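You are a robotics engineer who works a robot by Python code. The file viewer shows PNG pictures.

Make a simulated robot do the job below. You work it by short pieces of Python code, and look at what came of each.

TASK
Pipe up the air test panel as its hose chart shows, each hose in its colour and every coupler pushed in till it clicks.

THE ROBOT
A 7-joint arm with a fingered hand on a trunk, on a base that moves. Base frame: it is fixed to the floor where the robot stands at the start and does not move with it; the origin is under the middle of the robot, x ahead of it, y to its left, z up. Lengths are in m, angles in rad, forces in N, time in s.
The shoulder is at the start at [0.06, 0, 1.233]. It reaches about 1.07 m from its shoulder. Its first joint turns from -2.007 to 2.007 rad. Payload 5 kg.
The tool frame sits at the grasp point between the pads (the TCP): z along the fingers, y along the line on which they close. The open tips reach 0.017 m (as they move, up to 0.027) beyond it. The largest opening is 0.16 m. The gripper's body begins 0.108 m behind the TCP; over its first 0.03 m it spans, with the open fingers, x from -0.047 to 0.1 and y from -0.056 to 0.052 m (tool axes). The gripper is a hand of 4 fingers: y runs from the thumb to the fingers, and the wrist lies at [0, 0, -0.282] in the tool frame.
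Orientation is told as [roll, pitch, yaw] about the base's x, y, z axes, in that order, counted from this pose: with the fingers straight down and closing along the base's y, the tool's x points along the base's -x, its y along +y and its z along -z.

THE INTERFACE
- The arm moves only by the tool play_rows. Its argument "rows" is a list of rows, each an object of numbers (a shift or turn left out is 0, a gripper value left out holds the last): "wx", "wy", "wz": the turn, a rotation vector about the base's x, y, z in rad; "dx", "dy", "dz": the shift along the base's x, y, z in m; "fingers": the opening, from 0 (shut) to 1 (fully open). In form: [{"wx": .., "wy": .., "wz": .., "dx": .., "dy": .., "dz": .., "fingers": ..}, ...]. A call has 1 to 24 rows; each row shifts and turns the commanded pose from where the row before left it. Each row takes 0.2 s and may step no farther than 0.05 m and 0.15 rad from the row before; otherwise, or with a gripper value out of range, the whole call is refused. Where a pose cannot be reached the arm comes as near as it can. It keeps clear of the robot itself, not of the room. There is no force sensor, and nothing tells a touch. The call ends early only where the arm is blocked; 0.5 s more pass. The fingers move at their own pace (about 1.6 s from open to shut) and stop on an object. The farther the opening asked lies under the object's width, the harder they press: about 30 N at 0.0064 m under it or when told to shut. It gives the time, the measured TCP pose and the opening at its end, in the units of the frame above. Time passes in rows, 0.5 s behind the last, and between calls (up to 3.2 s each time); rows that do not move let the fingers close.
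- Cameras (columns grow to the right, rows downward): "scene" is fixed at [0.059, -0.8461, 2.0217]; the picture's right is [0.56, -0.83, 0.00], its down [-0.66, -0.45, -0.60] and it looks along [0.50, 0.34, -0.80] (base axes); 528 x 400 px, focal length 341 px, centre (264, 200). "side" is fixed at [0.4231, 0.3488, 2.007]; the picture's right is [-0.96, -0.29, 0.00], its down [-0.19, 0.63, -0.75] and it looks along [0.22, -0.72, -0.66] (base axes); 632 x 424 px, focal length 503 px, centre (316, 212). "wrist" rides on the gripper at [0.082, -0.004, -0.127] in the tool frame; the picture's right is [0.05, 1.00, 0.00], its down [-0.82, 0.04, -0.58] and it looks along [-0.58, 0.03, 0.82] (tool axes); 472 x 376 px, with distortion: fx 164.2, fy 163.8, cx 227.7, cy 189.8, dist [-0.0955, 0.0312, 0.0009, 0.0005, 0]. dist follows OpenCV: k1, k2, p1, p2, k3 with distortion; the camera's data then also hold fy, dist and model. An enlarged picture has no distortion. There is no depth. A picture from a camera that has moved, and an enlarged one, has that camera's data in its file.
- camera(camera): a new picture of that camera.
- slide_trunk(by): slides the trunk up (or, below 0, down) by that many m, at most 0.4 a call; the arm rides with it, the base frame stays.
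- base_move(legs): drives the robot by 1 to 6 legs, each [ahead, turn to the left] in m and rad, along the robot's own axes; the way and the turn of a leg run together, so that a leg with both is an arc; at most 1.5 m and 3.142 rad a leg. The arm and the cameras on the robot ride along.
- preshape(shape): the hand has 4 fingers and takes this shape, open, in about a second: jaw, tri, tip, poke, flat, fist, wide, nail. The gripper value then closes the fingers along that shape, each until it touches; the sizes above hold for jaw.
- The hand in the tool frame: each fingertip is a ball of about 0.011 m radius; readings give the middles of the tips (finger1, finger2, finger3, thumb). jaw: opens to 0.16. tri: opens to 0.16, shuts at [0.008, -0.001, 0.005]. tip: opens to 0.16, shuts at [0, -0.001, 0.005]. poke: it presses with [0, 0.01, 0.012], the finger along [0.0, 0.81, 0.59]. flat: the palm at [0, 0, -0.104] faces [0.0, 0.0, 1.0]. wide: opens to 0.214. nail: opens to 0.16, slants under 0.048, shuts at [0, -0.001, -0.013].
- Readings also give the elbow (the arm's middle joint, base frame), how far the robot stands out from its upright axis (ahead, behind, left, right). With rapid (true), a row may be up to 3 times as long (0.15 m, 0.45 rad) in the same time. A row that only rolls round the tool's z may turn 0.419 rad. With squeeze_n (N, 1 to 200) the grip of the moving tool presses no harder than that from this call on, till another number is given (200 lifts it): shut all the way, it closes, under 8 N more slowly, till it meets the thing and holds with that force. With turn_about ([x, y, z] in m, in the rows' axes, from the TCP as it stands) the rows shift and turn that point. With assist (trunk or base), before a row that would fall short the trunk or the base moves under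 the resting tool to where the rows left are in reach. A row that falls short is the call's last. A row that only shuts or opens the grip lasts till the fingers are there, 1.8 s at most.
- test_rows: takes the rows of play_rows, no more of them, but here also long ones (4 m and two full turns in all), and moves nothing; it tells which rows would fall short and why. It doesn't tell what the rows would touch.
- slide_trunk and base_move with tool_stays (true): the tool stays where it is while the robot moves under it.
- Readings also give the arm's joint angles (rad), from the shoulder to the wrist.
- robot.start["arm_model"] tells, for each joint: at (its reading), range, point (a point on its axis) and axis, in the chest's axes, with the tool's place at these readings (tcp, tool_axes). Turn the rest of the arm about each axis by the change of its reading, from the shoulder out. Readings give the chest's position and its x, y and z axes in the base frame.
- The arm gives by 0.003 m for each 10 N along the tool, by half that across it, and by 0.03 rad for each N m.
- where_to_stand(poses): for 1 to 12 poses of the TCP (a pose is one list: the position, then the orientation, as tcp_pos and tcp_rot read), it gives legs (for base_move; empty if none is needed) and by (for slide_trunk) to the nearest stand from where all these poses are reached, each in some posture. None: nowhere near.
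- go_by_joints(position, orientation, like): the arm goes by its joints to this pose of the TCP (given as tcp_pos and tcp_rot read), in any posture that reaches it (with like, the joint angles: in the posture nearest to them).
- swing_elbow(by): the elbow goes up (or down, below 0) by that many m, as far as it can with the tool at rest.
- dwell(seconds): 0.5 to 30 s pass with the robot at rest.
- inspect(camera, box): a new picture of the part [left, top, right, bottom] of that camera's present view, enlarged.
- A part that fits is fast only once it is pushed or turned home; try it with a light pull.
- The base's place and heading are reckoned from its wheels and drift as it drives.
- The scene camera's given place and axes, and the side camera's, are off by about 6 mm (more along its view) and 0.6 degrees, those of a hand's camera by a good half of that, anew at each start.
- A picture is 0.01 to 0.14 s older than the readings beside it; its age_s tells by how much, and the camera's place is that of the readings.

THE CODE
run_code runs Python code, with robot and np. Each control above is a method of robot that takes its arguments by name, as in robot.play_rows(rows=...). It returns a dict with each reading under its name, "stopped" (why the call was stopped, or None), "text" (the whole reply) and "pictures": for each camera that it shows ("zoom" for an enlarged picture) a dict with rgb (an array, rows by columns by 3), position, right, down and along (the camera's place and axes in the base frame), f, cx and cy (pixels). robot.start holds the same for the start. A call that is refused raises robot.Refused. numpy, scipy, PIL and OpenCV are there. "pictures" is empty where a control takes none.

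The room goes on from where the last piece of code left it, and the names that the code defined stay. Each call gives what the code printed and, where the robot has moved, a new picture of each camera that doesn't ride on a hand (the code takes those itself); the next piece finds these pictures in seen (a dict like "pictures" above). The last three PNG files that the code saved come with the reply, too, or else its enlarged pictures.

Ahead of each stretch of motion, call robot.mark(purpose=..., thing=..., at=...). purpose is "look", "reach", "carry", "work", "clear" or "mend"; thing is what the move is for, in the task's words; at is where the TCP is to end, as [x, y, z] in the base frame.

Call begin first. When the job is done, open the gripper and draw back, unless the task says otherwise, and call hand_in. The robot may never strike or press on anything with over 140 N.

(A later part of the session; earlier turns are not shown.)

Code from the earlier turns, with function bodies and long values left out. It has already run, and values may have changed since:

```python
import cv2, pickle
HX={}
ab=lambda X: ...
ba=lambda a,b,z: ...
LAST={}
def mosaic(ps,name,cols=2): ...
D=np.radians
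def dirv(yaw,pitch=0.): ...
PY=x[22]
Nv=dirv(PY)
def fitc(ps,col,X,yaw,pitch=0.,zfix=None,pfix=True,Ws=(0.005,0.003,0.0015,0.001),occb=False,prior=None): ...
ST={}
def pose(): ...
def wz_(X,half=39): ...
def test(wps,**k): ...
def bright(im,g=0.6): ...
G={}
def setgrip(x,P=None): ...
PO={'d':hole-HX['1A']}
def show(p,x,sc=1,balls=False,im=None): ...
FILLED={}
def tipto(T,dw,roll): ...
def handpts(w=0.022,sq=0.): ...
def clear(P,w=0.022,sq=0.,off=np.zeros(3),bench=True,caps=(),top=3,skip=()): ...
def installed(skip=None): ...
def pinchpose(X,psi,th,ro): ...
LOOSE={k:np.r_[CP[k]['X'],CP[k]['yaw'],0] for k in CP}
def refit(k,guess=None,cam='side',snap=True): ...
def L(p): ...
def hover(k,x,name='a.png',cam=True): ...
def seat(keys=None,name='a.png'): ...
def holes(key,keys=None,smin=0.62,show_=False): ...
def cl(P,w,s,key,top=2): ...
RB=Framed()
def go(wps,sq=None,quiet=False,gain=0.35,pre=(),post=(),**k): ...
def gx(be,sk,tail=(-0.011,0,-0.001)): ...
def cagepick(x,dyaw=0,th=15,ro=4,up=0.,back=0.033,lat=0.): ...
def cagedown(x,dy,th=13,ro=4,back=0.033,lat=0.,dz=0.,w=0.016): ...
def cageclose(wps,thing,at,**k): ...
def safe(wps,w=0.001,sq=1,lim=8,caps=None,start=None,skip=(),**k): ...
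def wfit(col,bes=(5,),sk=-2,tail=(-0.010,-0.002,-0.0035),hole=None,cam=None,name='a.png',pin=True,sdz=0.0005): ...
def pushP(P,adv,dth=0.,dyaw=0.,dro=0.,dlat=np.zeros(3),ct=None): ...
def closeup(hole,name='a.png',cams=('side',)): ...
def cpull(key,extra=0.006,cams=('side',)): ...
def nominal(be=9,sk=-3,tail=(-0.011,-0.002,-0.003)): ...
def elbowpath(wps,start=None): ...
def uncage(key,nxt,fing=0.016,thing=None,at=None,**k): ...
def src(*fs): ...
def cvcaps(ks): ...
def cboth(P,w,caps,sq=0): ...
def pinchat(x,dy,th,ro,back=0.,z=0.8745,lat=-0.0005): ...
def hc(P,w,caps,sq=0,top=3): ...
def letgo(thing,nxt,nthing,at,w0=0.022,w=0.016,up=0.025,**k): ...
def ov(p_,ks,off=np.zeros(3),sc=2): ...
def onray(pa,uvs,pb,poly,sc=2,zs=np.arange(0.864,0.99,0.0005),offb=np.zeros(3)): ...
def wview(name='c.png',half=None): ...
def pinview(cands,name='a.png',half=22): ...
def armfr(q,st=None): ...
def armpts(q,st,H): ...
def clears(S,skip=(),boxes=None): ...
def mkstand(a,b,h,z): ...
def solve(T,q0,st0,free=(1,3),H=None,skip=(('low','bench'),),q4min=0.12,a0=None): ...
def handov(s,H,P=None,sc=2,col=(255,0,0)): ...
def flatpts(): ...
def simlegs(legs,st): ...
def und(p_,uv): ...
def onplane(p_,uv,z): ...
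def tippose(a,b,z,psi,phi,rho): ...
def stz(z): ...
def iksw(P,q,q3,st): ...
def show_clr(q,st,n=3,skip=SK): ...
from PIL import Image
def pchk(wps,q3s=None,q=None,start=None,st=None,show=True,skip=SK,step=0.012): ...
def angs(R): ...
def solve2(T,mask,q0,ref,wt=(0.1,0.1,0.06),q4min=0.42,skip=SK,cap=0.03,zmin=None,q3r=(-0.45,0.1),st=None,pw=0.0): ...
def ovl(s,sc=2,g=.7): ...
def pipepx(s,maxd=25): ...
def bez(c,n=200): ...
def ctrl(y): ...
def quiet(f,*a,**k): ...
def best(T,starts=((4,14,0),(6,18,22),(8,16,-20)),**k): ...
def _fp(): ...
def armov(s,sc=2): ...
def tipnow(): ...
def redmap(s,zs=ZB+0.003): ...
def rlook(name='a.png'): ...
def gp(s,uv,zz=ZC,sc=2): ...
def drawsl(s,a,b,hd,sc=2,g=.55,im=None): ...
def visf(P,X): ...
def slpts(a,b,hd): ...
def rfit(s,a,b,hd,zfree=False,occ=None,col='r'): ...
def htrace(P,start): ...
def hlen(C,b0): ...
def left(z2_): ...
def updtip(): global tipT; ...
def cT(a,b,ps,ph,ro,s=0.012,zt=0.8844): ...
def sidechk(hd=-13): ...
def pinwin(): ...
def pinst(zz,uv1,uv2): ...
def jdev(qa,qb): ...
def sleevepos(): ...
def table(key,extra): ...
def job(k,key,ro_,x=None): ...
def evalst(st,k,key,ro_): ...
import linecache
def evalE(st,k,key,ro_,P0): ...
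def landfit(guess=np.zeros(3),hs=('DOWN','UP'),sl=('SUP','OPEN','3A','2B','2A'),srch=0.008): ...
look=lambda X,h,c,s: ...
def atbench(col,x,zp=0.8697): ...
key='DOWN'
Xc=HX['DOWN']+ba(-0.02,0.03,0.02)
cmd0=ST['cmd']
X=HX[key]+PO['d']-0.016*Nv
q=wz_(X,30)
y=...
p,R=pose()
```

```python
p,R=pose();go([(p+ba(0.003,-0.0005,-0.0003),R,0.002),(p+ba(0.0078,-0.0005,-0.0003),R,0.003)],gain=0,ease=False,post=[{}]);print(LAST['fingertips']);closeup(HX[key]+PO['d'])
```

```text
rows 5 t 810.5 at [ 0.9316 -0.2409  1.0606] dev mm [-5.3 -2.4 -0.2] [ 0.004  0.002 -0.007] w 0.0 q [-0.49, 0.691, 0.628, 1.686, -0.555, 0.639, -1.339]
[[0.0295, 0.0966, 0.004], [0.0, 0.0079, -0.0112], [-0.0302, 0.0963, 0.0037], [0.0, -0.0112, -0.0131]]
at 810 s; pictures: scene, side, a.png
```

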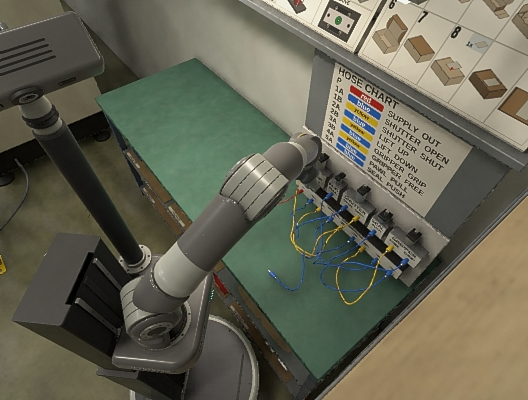

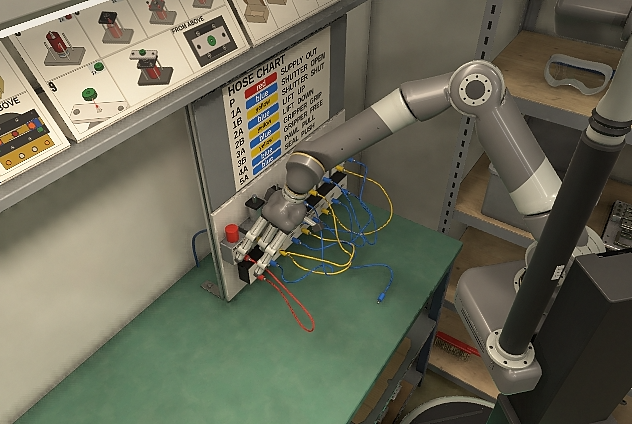

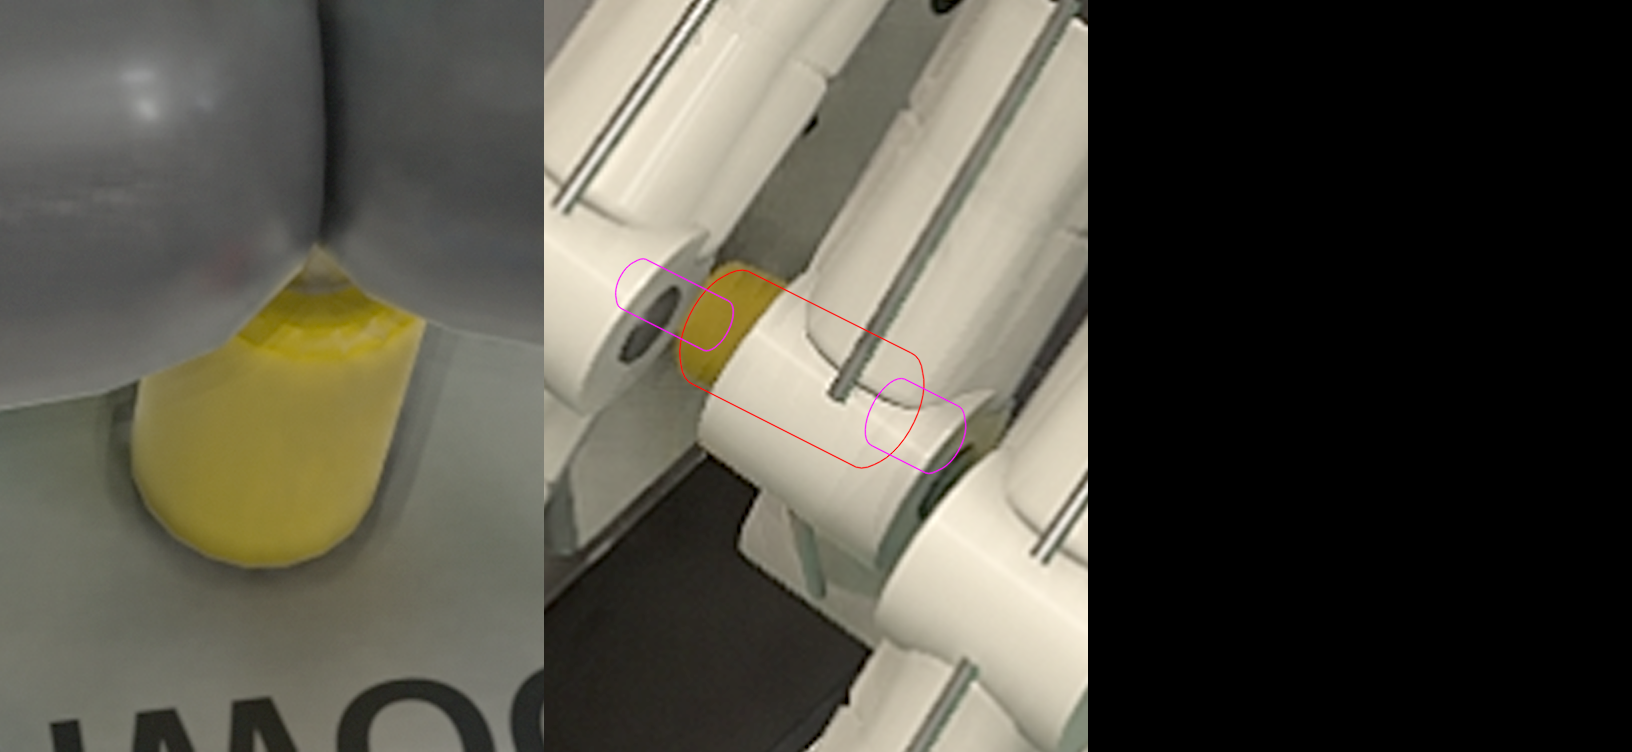

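```python
cpull(key,0.007)
```

```text
rows 5 t 812.0 at [ 0.9193 -0.2409  1.0606] dev mm [ 2.  -0.6  0.3] [ 0.003 -0.004 -0.007] w 0.0 q [-0.487, 0.674, 0.63, 1.714, -0.552, 0.616, -1.323]
hand came back 5.0 elbow [ 0.54 -0.47  1.53]
at 812 s; pictures: scene, side, a.png
```

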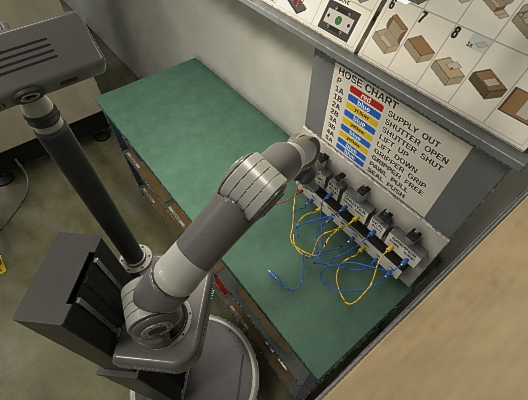

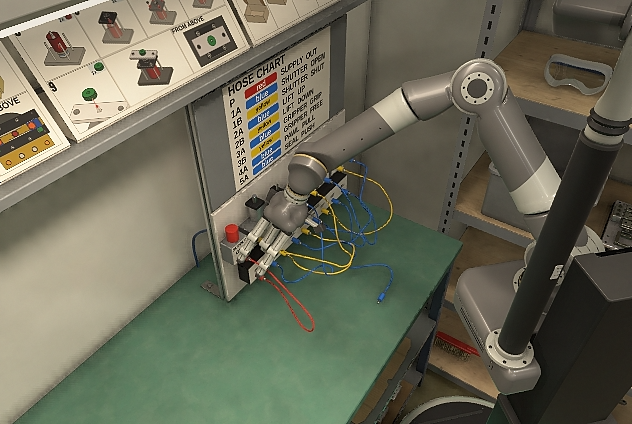

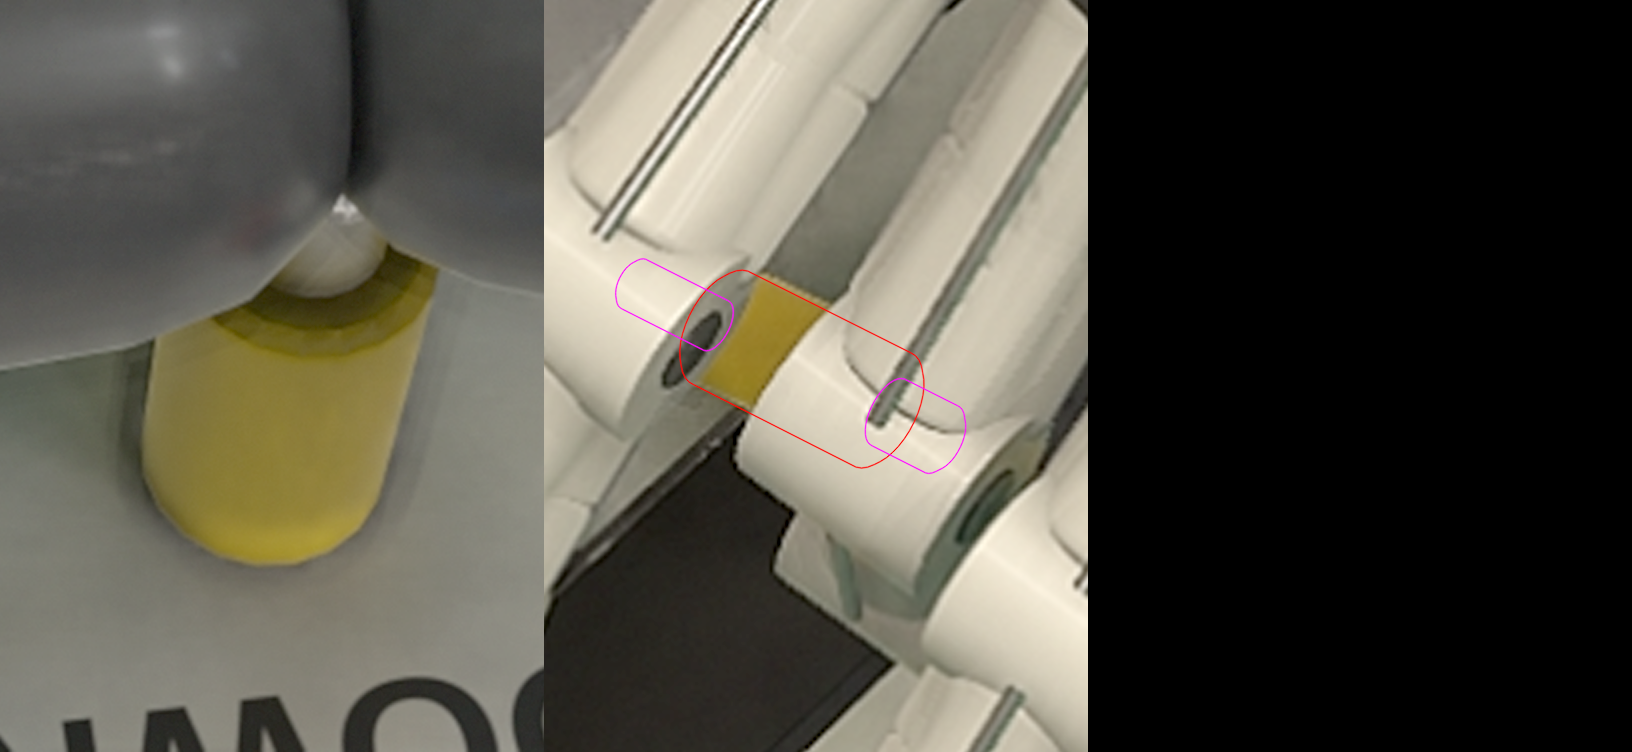

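```python
FILLED['DOWN']='y'
ims=[refit('B2b')];k='B2b';x=LOOSE[k].copy();x[:3]+=PO['d']*[1,1,0]+ba(-0.002,0,0)
H=cagepick(x,-3,12,4,0.05,0.032);p,R=pose()
W=[pinchpose(ba(0.875,-0.25,1.11),10,16,10)+(0.02,),pinchpose(ba(0.76,-0.34,1.075),45,14,6)+(0.035,),pinchpose(ba(0.69,-0.41,1.0),76,12,4)+(0.035,),H+(0.028,)]
P1=(p-0.022*R[:,2]-0.002*Nv,R,0.012)
E=elbowpath([P1]+W+[cagepick(x,-3,12,4,0.0,0.032)]);print(safe([P1]+W,w=0.016,sq=0,caps=installed('DOWN')))
r=test([P1]+W+[cagepick(x,-3,12,4,0.0,0.032)])
Image.fromarray(look(ba(0.76,-0.42,0.92),120,'side',2.0)).save('a.png')
```

```text
B2b side [ 0.6663 -0.4024] 93.4 80 0.23
elbow b min -0.691 end [ 0.5  -0.69  1.42]
clear 53 [(31.5, 0, 'front', 'knob'), (32.2, 0, 'front', 'supply'), (32.8, 0, 'palm', 'cl'), (40.4, 2, 'thumb', 'lift')]
track [ 0.31  0.97  1.01  2.24 -1.25  0.82 -2.69] (np.float64(0.0), np.float64(0.32), np.float64(0.11))
17 rows: every row is in reach
True
18 rows: every row is in reach
at 812 s; pictures: scene, side, a.png
```

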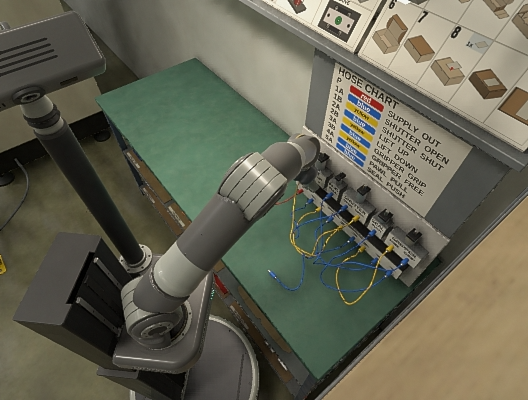

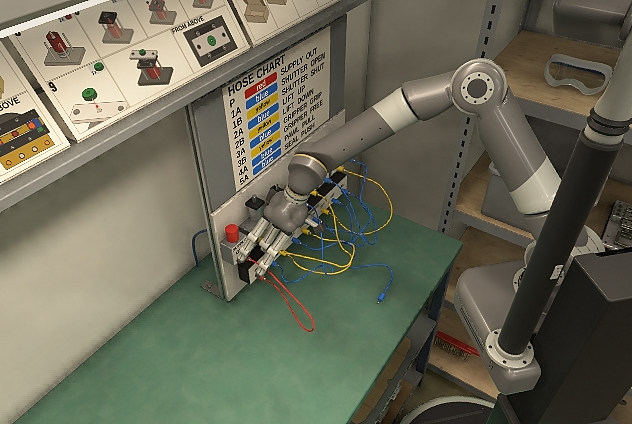

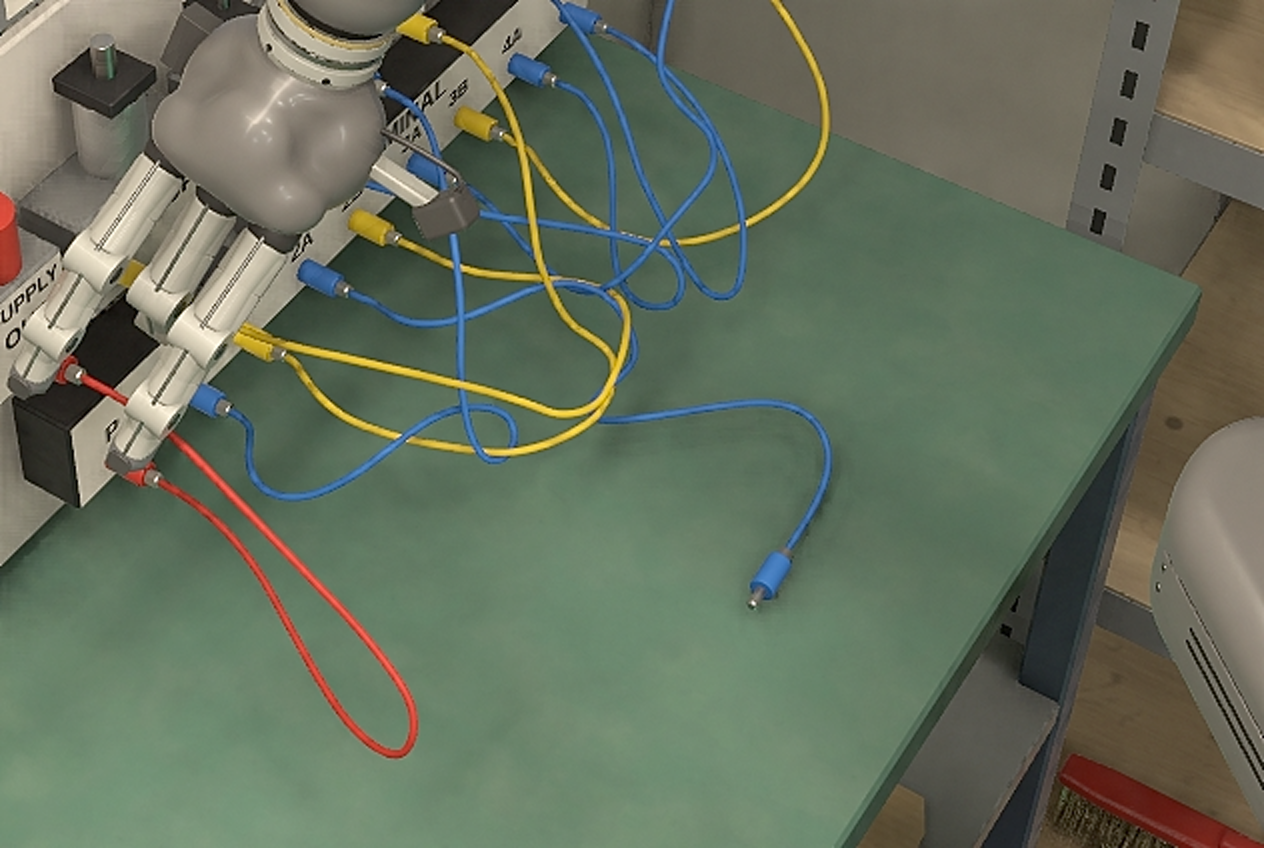

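```python
ok=uncage('DOWN',W,thing='free end of the blue hose from 2A',at=cagepick(x,-3,12,4,0,0.032)[0]);print(ok,ab(np.array(LAST['elbow'])))
if ok:
    seat(['DOWN','SUP'],'b.png')
    x,im=hover(k,x);mosaic([im],'a.png',1)
```

```text
clear 53 [(31.5, 0, 'front', 'knob'), (32.2, 0, 'front', 'supply'), (32.8, 0, 'palm', 'cl'), (40.4, 2, 'thumb', 'lift')]
track [ 0.31  0.97  1.01  2.24 -1.25  0.82 -2.69] (np.float64(0.0), np.float64(0.32), np.float64(0.11))
17 rows: every row is in reach
rows 16 t 817.0 at [ 0.6623 -0.4309  0.9117] dev mm [-1.5 -0.1  1.2] [ 0.001 -0.004 -0.003] w 0.0162 q [0.162, 0.812, 0.829, 2.243, -0.944, 0.637, -2.826]
True [ 0.4828 -0.6374  1.4959]
DOWN [(-0.1, 154, 0.42), (-0.3, 76, 0.49), (-0.4, 78, 0.39)]
SUP [(-0.1, 156, 0.61), (-0.6, 78, 0.43), (-0.5, 78, 0.68)]
hover fit [ 0.6658 -0.4023  0.8689] 94.2 77 0.35 shift [ 1.9 -0.5 -1.8]
at 817 s; pictures: scene, side, b.png, a.png
```

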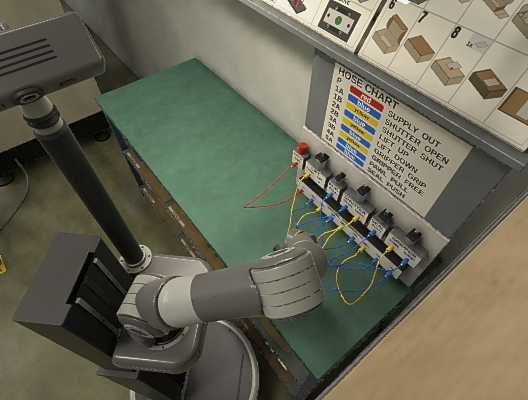

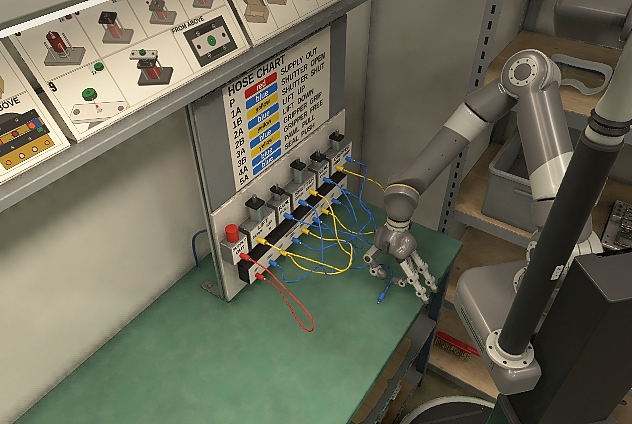

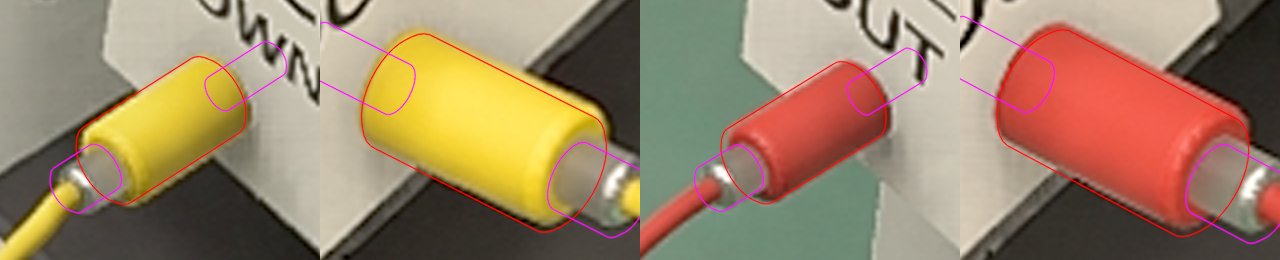

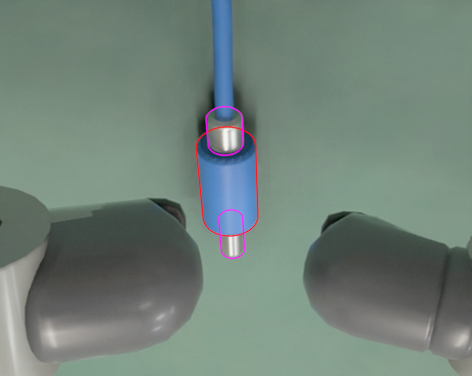

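```python
r=test([cagepick(x,1,12,4,0.014,0.031),cagepick(x,1,12,4,-0.002,0.031)])
if 'every row' in r['text']:
    cagedown(x,1,12,4,back=0.0312,dz=-0.002);y=atbench('b',x,0.869);print(ab(np.array(LAST['elbow'])))
```

```text
2 rows: every row is in reach
rows 8 t 818.6 at [ 0.6649 -0.4308  0.8593] dev mm [2.6 0.6 0.9] [-0.002 -0.002 -0.004] w 0.0165 q [0.065, 0.929, 0.717, 2.178, -1.042, 0.588, -2.824]
[[0.0003, 0.0193, -0.0114], [0.0002, -0.0203, -0.0154]]
[ 0.6622 -0.4032  0.8692] 93.8 {'s': (75, 0.3), 'p': (26, 0.3), 't': (18, 0.6)} tail [-9.8  1.4 -8.3] skew -1.5 beta 13.0
[ 0.5195 -0.6395  1.4578]
at 819 s; pictures: scene, side, a.png
```

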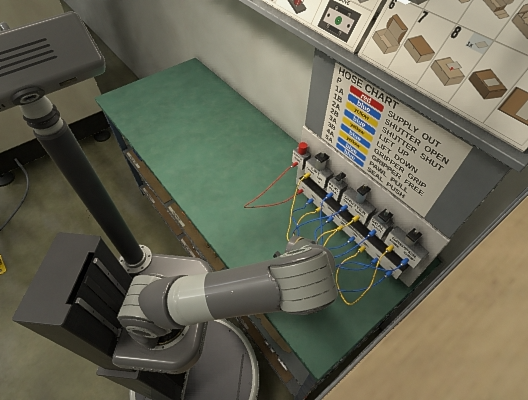

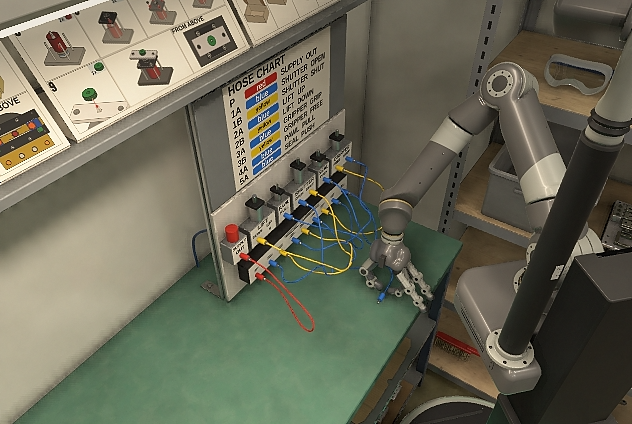

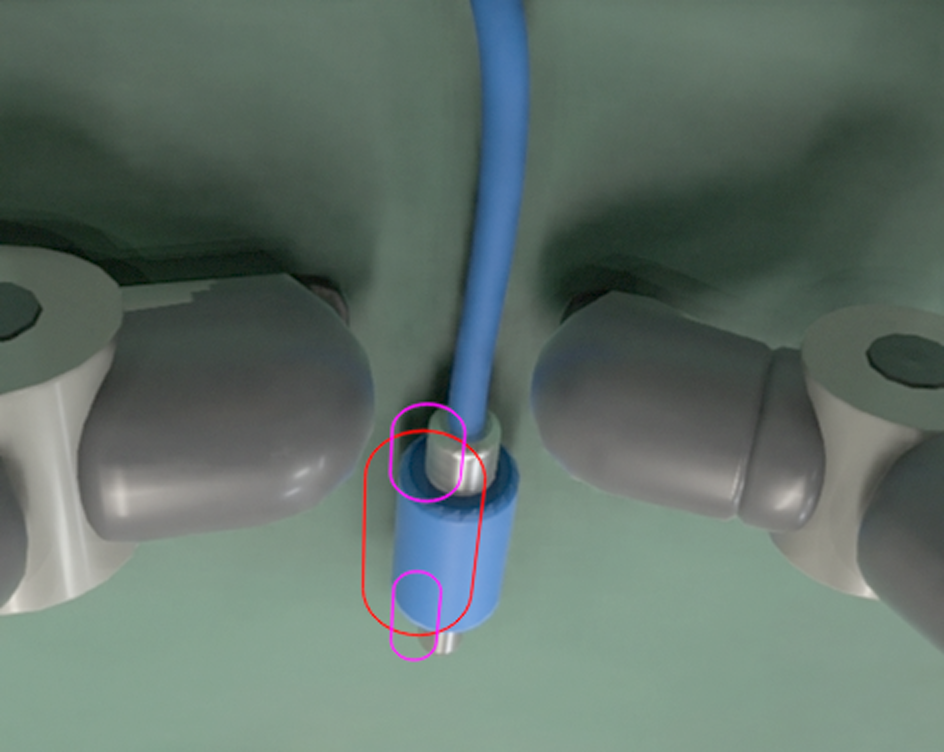

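```python
key='UP';col='b';ro=-2;nominal(12,-6)
p,R=pose();d=dirv(y[3]);P0=(p-0.0006*d+0.002*np.cross([0,0,1],d),R)
W=[(P0[0]+[0,0,0.014],R,0.007),pinchpose(ba(0.66,-0.41,0.935),74,12,4),pinchpose(ba(0.69,-0.365,1.0),44,12,2),pinchpose(ba(0.755,-0.325,1.055),20,12,0),pinchpose(ba(0.82,-0.303,1.08),9,13,-1)+(0.016,)]
elbowpath(W);ok=safe(W,vmax=0.022,skip=('thumb','finger','rear','front'));print(ok)
if ok:
    go([P0+(0.003,)],gain=0,ease=False,fing=0.016)
    cageclose(W,'blue hose from 2A to LIFT UP',tipto(HX[key]-0.018*Nv,dirv(PY,0),D(ro))[0],vmax=0.022,post=[{}])
    Image.fromarray(look(ba(0.82,-0.37,0.97),110,'side',2.0)).save('b.png');Image.fromarray(look(ba(0.82,-0.39,0.96),90,'scene',2.2)).save('c.png')
```

```text
elbow b min -0.644 end [ 0.49 -0.49  1.57]
clear 46 [(88.5, 45, 'front', 'SUP'), (93.2, 45, 'front', 'DOWN'), (94.6, 45, 'thumb', 'PULL'), (95.4, 0, 'palm', 'bench')]
track [-0.29  0.54  0.85  1.98 -0.94  0.8  -1.13] (np.float64(0.0), np.float64(0.21), np.float64(0.12))
19 rows: every row is in reach
True
rows 1 t 819.2 at [ 0.6629 -0.4316  0.8593] dev mm [ 1.4 -0.7  1.7] [-0.003 -0.003 -0.   ] w 0.0161 q [0.07, 0.923, 0.717, 2.187, -1.045, 0.583, -2.822]
rows 20 t 825.1 at [ 0.8233 -0.3011  1.0663] dev mm [ 2.8 -1.8 -1.6] [ 0.001 -0.002 -0.002] w 0.0 q [-0.525, 0.454, 0.55, 1.963, -0.661, 0.703, -1.299]
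[[0.0303, 0.0936, 0.0051], [-0.0005, 0.0066, -0.01], [-0.0299, 0.0937, 0.0034], [-0.0002, -0.0122, -0.0136]]
at 825 s; pictures: scene, side, a.png, b.png, c.png
```

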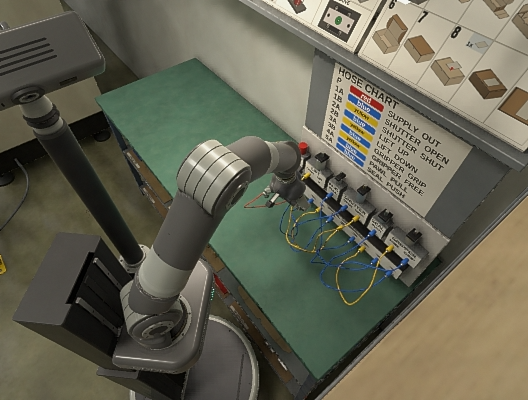

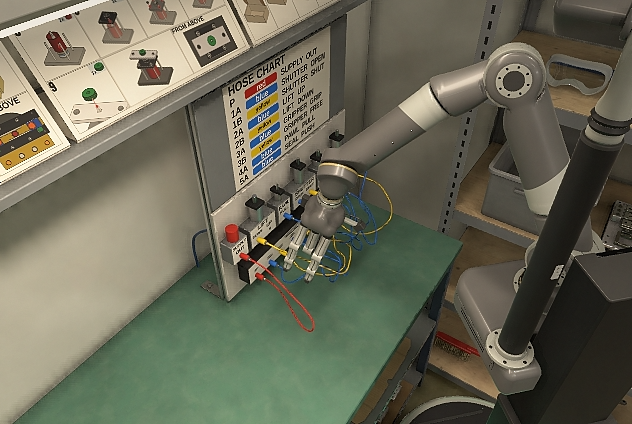

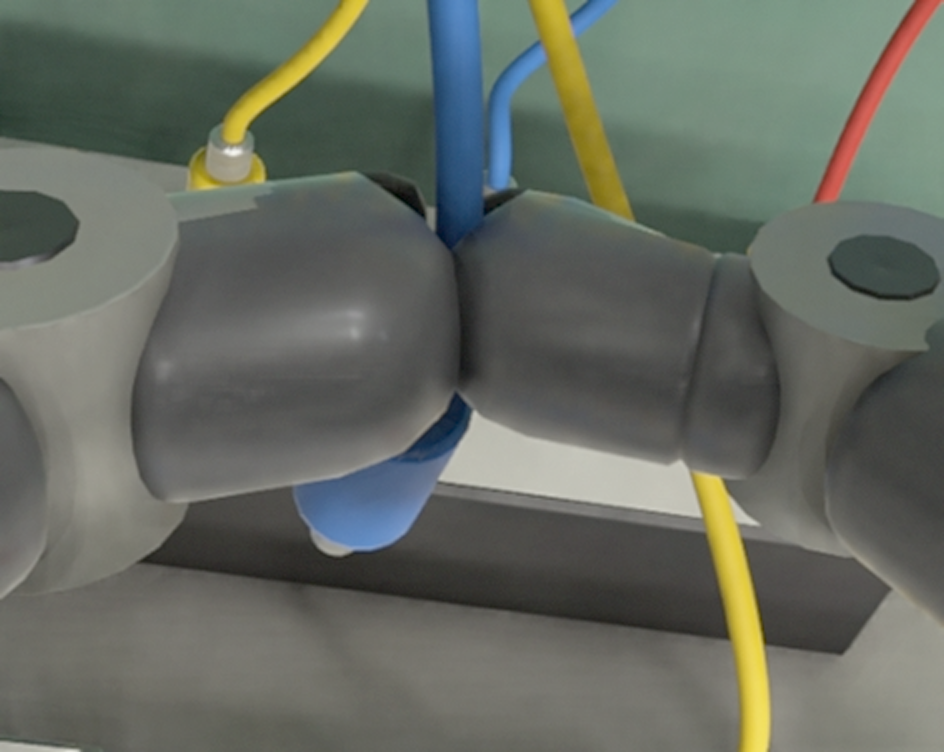

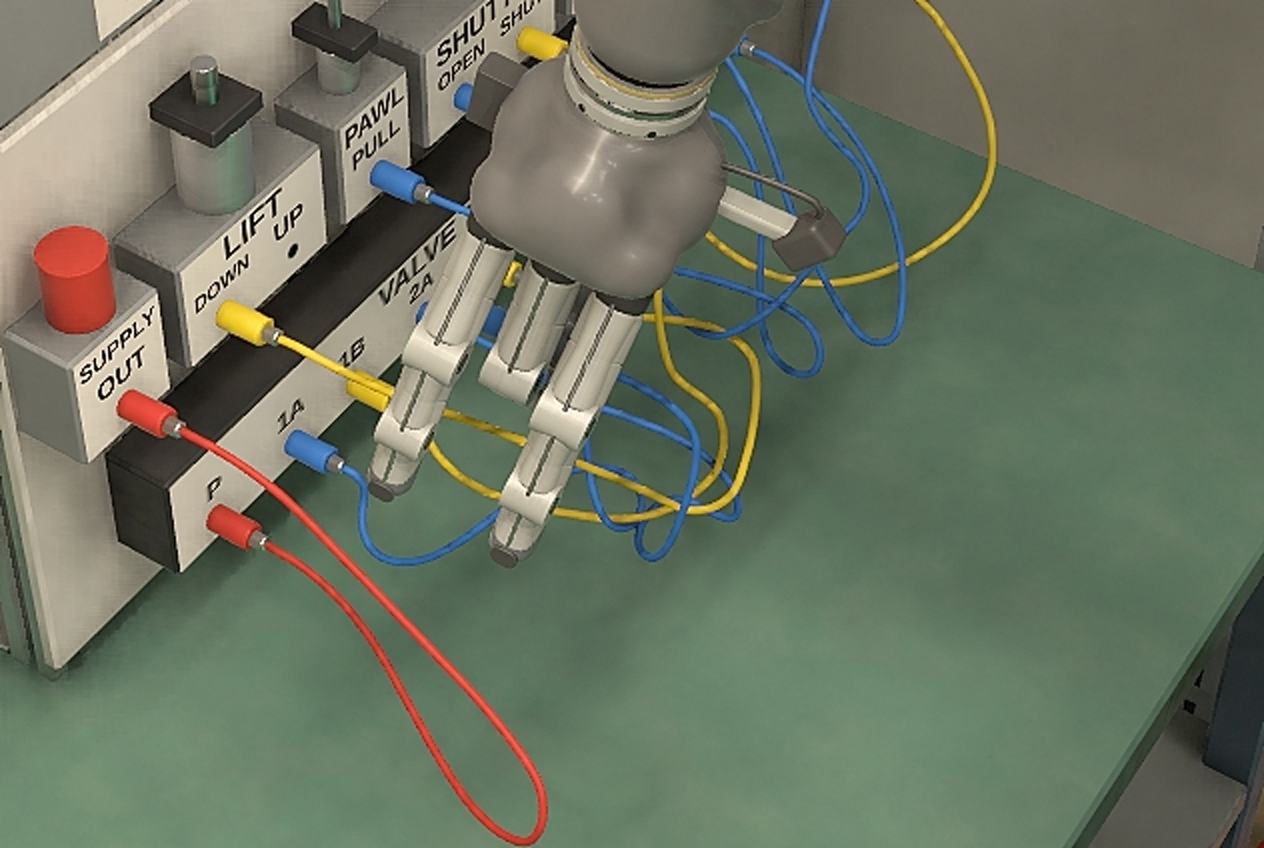

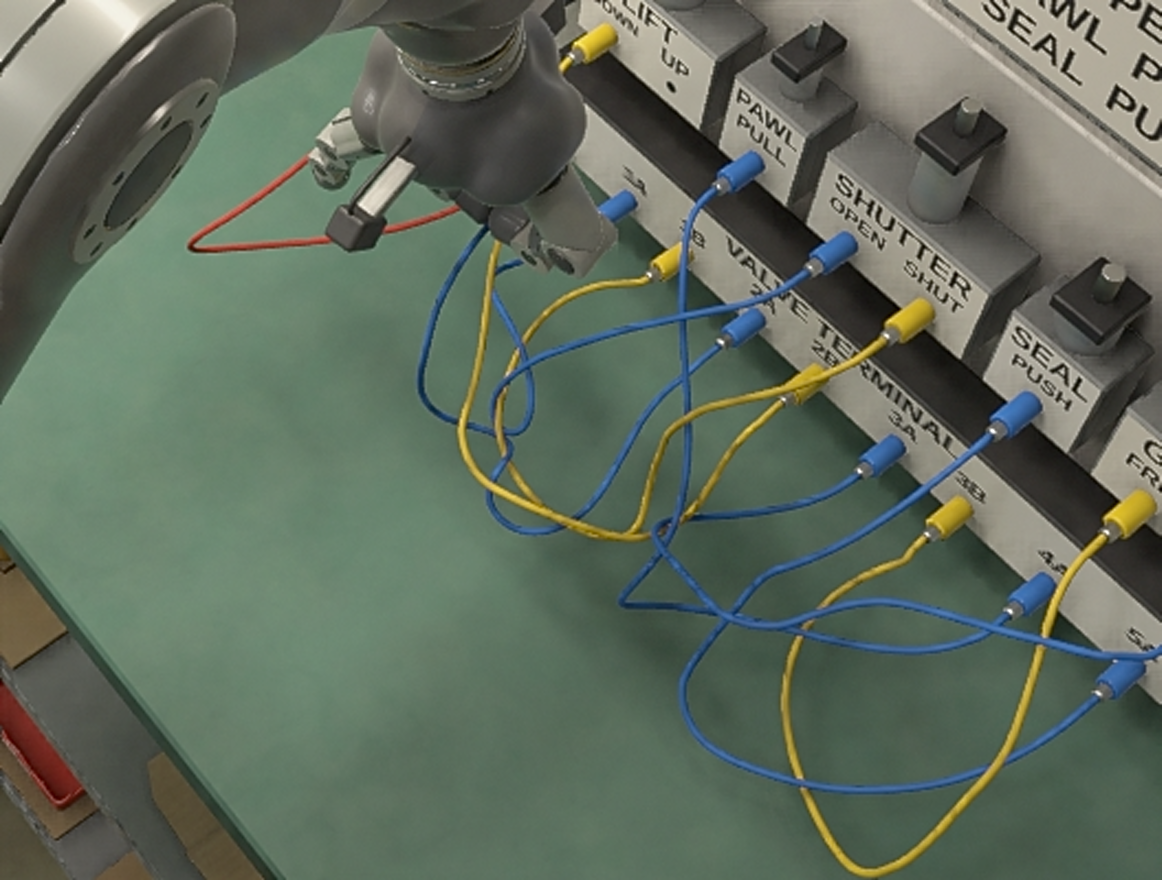

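```python
hole=holes(key,'self')
for sk_,tl_ in((-18,(-0.009,-0.006,-0.003)),(-22,(-0.009,-0.005,-0.003))):
    x,tip=wfit(col,(12,17,22),sk=sk_,hole=hole,cam=('scene','side'),tail=tl_,sdz=0.0003)
setgrip(x)
for ro_ in(-14,-10,-6,-2,2):
    P=tipto(hole+0.0013*Nv,dirv(PY,D(0.7)),D(ro_));print(ro_,cl(P,0.001,1,key,2))
    for dyw in(0,-8):
        Pe=pushP(P,0.0137,0,dyw,0,ba(0,0,0.001),(-0.008,-0.004,-0.0035));print('     ',dyw,cl(Pe,0.001,1,key,3))
```

```text
holes [('UP', 1.0)] err 0.01 off [-0.7  1.7 -1.3]
12 -> 7.8 {'s': (26, 0.6), 'p': (18, 1.1), 't': (4, 4.2)}
17 -> 23.3 {'s': (38, 0.6), 'p': (10, 0.8), 't': (8, 2.4)}
22 -> 20.5 {'s': (29, 1.3), 'p': (12, 2.0), 't': (2, 1.2)}
tail [-7.6  1.7 -0.5] beta 7.8 skew -23.9 | yaw -14.9 pitch 5.2 tip from hole [-93.  -18.5   6.3]
12 -> 17.9 {'s': (11, 1.0), 'p': (12, 2.5), 't': (6, 4.0)}
17 -> 20.0 {'s': (29, 1.1), 'p': (15, 0.7), 't': (3, 3.1)}
22 -> 24.6 {'s': (40, 1.1), 'p': (17, 0.4), 't': (9, 1.2)}
tail [-13.   -4.1  -3. ] beta 24.6 skew -12.2 | yaw -3.7 pitch -11.1 tip from hole [-86.7 -14.9  -2.3]
-14 [(16.7, 'front', 'SUP'), (23.7, 'thumb', 'PULL')]
      0 [(8.1, 'front', 'SUP'), (12.2, 'finger', 'DOWN'), (17.9, 'thumb', 'PULL')]
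      -8 [(5.2, 'front', 'SUP'), (6.2, 'finger', 'DOWN'), (9.5, 'front', 'supply')]
-10 [(14.2, 'front', 'SUP'), (21.7, 'thumb', 'PULL')]
      0 [(5.9, 'front', 'SUP'), (12.8, 'finger', 'DOWN'), (15.8, 'thumb', 'PULL')]
      -8 [(4.8, 'front', 'SUP'), (6.9, 'finger', 'DOWN'), (8.3, 'front', 'supply')]
-6 [(10.6, 'front', 'SUP'), (20.0, 'thumb', 'PULL')]
      0 [(2.8, 'front', 'SUP'), (13.6, 'finger', 'DOWN'), (14.0, 'thumb', 'PULL')]
      -8 [(3.0, 'front', 'SUP'), (8.0, 'finger', 'DOWN'), (8.3, 'front', 'supply')]
-2 [(8.7, 'front', 'SUP'), (18.5, 'thumb', 'PULL')]
      0 [(0.5, 'front', 'SUP'), (12.3, 'thumb', 'PULL'), (14.7, 'finger', 'DOWN')]
      -8 [(0.6, 'front', 'SUP'), (8.3, 'front', 'supply'), (9.4, 'finger', 'DOWN')]
2 [(9.2, 'front', 'SUP'), (17.3, 'thumb', 'PULL')]
      0 [(1.5, 'front', 'SUP'), (10.5, 'thumb', 'PULL'), (16.1, 'finger', 'DOWN')]
      -8 [(1.5, 'front', 'SUP'), (8.4, 'front', 'supply'), (11.0, 'finger', 'DOWN')]
at 825 s; pictures: a.png
```

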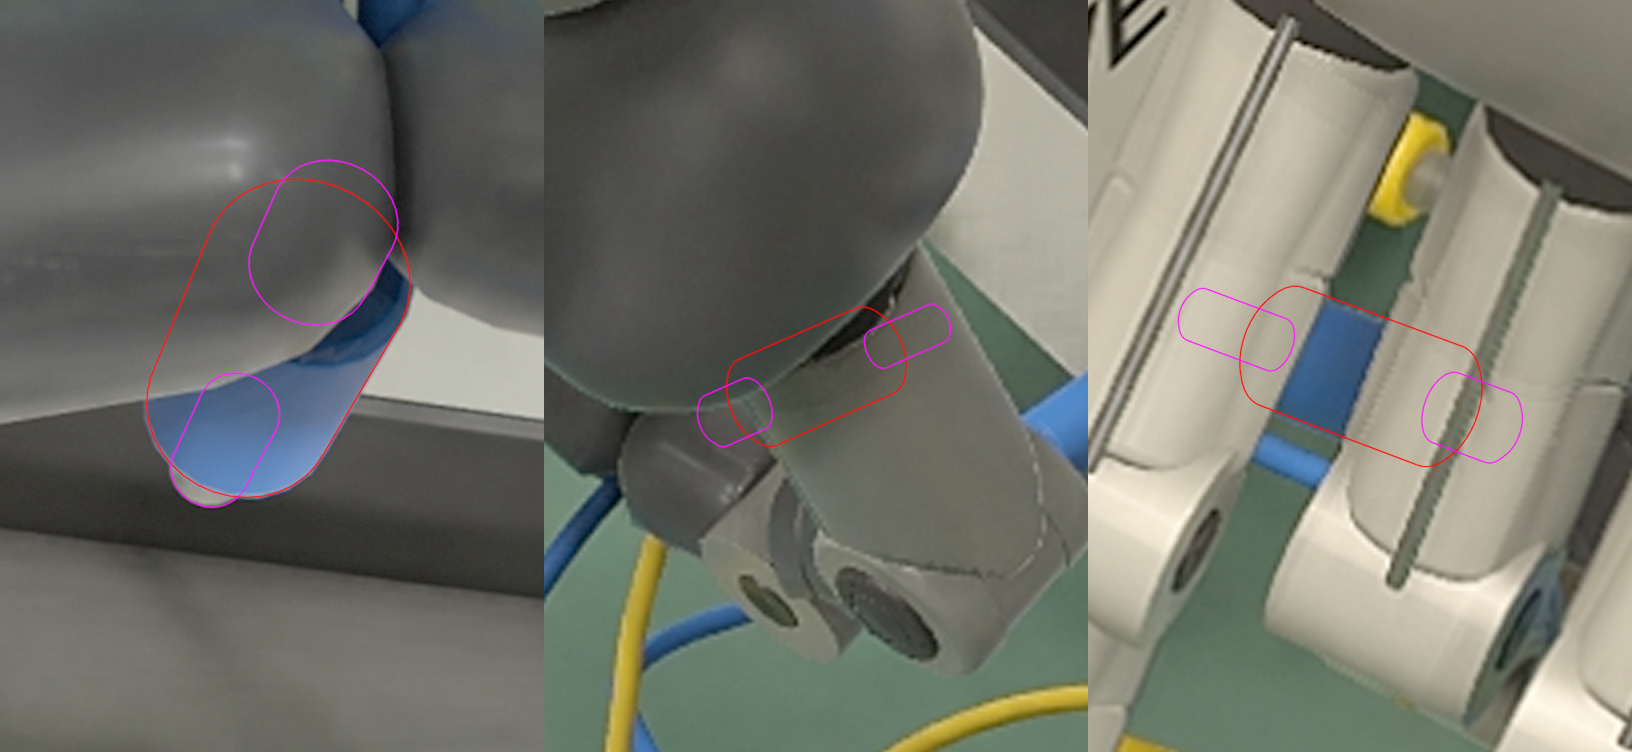

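```python
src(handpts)
Gs=dict(G)
for nm,be_,sk_,ro_,dth_,dyw,pm,off in(('P',12.5,-4.4,-9,3,5,(0.9287,-0.2173,0.9373),(1.0,2.2,-1.4)),('SUP',10.3,-8.3,10,5,1,(0.9287,-0.1689,1.0604),(0.9,1.4,-0.6)),('DOWN',21.5,-1.4,12,-4,5,(0.9263,-0.2425,1.0604),(-0.4,0.7,-1.0)),('DOWN',21.5,-1.4,12,-4,5,(0.9261,-0.2372,1.0609),(-0.4,0.7,-1.0))):
    nominal(be_,sk_);h_=HX[nm]+ba(*(np.array(off)/1000));P=pushP(tipto(h_,dirv(PY,D(0.7)),D(ro_)),0.012,dth_,dyw,0,np.zeros(3),(-0.008,-0.002,-0.0035))
    print(nm,np.round(1000*P[1].T@(h_-0.032*Nv-ba(*pm)),1))
G.update(Gs)
res=[]
for ro_ in(-18,-14,-10,-6,-2,2,5,8,11,14):
  P=tipto(hole+0.0013*Nv,dirv(PY,D(0.7)),D(ro_))
  for dyw in(-4,0,4,8):
    for dth_ in(-8,-4,0):
        Pe=pushP(P,0.0147,dth_,dyw,0,ba(0,0,0.0005),(-0.008,-0.003,-0.0035))
        c1=cl(Pe,0.001,1,key,2);c2=[(float(a),b,c) for a,b,c in clear(Pe,0.001,0.5,PO['d'],caps=installed(key),top=1)];c3=[(float(a),b,c) for a,b,c in clear(Pe,0.012,0,PO['d'],caps=installed(key),top=1)]
        res.append((min(c1[0][0],c2[0][0],c3[0][0]+3),ro_,dyw,dth_,c1,c2,c3))
for r_ in sorted(res,key=lambda t:-t[0])[:12]: print(r_)
print()
for r_ in sorted([t for t in res if t[1]>0],key=lambda t:-t[0])[:6]: print(r_)
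```

```text
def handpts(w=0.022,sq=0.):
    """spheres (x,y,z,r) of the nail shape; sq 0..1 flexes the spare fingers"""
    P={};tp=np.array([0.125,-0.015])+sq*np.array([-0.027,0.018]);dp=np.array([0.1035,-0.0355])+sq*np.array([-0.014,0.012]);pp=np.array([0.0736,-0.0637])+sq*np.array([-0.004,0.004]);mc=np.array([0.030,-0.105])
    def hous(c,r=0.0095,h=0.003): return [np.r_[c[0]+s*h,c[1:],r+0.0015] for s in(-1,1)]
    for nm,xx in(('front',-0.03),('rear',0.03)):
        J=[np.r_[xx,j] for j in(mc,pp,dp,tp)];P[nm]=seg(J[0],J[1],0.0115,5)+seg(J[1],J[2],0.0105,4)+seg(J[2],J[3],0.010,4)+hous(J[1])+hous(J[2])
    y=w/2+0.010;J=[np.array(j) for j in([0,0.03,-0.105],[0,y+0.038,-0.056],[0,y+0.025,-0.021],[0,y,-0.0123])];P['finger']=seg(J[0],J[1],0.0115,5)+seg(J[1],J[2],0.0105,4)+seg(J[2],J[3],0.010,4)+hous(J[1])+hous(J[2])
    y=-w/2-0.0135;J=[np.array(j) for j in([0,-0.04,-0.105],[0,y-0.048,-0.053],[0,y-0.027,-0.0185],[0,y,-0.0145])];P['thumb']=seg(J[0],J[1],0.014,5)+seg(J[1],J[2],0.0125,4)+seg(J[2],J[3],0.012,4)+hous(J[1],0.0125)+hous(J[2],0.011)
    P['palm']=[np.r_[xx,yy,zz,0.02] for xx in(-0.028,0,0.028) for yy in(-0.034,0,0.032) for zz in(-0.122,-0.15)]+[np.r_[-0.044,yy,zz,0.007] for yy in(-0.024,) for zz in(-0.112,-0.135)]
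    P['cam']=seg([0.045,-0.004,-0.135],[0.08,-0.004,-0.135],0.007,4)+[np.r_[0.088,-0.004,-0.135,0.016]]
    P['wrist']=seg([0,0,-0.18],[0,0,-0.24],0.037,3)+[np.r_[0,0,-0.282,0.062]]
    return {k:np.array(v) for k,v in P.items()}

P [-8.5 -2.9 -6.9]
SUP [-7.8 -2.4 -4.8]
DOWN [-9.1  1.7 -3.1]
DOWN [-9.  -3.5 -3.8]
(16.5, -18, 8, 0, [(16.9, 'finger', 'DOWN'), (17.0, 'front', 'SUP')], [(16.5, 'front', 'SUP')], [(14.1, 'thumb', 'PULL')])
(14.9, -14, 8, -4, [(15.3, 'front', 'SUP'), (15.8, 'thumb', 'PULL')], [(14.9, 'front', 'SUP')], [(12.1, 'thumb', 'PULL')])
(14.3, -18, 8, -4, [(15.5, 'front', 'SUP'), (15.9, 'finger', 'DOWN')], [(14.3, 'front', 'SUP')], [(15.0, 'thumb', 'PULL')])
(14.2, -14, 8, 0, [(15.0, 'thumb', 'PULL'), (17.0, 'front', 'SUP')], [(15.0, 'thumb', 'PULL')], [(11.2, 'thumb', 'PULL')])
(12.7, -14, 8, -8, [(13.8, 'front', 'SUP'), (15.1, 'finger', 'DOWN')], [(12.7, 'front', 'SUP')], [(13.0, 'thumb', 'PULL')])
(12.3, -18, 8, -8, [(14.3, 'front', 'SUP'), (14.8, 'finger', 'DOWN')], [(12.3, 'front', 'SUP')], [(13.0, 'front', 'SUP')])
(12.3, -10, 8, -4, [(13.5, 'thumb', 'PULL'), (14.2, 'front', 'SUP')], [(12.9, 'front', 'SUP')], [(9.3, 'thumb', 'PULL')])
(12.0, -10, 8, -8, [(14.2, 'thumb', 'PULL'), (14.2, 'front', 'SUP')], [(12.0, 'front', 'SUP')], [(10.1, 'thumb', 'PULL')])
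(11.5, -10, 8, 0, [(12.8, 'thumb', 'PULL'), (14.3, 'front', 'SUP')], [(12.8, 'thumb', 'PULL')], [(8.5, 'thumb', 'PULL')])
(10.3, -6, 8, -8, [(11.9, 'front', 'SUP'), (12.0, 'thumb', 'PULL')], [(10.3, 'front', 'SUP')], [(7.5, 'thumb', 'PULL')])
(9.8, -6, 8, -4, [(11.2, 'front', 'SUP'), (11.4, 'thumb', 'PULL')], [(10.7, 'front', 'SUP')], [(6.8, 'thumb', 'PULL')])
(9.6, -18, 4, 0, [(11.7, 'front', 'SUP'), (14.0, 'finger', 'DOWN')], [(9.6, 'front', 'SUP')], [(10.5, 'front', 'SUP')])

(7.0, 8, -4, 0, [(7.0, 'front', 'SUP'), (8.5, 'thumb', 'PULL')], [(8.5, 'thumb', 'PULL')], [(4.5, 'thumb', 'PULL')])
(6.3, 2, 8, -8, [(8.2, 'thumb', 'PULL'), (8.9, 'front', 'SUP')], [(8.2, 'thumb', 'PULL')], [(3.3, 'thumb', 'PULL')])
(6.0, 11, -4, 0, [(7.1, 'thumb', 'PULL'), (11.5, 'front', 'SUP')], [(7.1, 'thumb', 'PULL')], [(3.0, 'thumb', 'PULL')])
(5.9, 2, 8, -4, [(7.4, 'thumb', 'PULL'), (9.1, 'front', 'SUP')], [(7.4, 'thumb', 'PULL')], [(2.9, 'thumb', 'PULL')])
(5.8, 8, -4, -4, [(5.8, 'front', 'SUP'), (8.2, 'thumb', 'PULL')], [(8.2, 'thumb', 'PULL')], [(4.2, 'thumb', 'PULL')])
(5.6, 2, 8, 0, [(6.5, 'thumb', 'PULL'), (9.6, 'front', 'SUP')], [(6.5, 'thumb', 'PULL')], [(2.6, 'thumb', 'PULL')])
at 825 s; pictures: none, as the robot has not moved
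```

```python
ro=-16;setgrip(x)
P=tipto(hole+0.0013*Nv,dirv(PY,D(0.7)),D(ro));Pe=pushP(P,0.0147,0,3,0,ba(0,0,0.0005),(-0.008,-0.003,-0.0035))
for w_,s_ in((0.001,1),(0.001,0.5),(0.012,0),(0.016,0)): print(w_,s_,[(float(a),b,c) for a,b,c in clear(Pe,w_,s_,PO['d'],caps=installed(key),top=3)])
W=[tipto(hole-0.05*Nv+[0,0,0.005],dirv(PY,D(-2)),D(-11))+(0.014,),tipto(hole-0.018*Nv,dirv(PY,D(1.5)),D(ro))+(0.01,)]
elbowpath(W+[Pe]);ok=safe(W,vmax=0.02);print(ok,test(W+[Pe])['text'][:40])
if ok:
    go(W,vmax=0.02,wmax=0.08,gain=0.2,post=[{}]);print(LAST['fingertips'])
    hole=holes(key,'self');x,tip=wfit(col,(19,22,25,28),sk=-12,hole=hole,cam=('scene','side'),tail=(-0.0125,-0.004,-0.003),sdz=0.0002)
    Image.fromarray(look(ba(0.88,-0.30,1.02),80,'side',2.0)).save('b.png')
```

```text
0.001 1 [(10.3, 'front', 'SUP'), (13.3, 'finger', 'DOWN'), (17.4, 'thumb', 'PULL')]
0.001 0.5 [(8.3, 'front', 'SUP'), (13.3, 'finger', 'DOWN'), (17.4, 'thumb', 'PULL')]
0.012 0 [(9.3, 'front', 'SUP'), (12.5, 'finger', 'DOWN'), (13.8, 'thumb', 'PULL')]
0.016 0 [(9.3, 'front', 'SUP'), (12.5, 'finger', 'DOWN'), (12.6, 'thumb', 'PULL')]
elbow b min -0.426 end [ 0.53 -0.39  1.55]
clear 10 [(32.6, 9, 'front', 'SUP'), (37.3, 9, 'thumb', 'PULL'), (43.1, 9, 'finger', 'DOWN'), (64.1, 6, 'front', 'DOWN')]
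track [-0.86  0.52  0.3   1.9  -1.12  0.64 -0.9 ] (np.float64(0.0), np.float64(0.59), np.float64(0.12))
8 rows: every row is in reach
9 rows: every row is in reach
True every row is in reach
fingertips at the 
rows 9 t 826.9 at [ 0.8926 -0.2917  1.0567] dev mm [-0.  -0.8  1.6] [ 0.001  0.002 -0.001] w 0.0 q [-0.866, 0.525, 0.284, 1.885, -1.093, 0.644, -0.927]
[[0.0303, 0.0936, 0.0051], [-0.0005, 0.0066, -0.01], [-0.0307, 0.0952, 0.0046], [-0.0004, -0.013, -0.0124]]
holes [('UP', 1.0)] err 0.01 off [-0.9  1.5 -1.9]
19 -> 25.4 {'s': (38, 0.4), 'p': (0, None), 't': (0, None)}
22 -> 24.5 {'s': (34, 0.2), 'p': (0, None), 't': (0, None)}
25 -> 25.8 {'s': (42, 0.4), 'p': (0, None), 't': (7, 1.2)}
28 -> 29.2 {'s': (45, 0.6), 'p': (0, None), 't': (4, 1.0)}
tail [-15.5  -3.5  -3. ] beta 29.2 skew -4.5 | yaw 6.1 pitch -5.1 tip from hole [-16.1   6.1  -3.3]
at 827 s; pictures: scene, side, a.png, b.png
```

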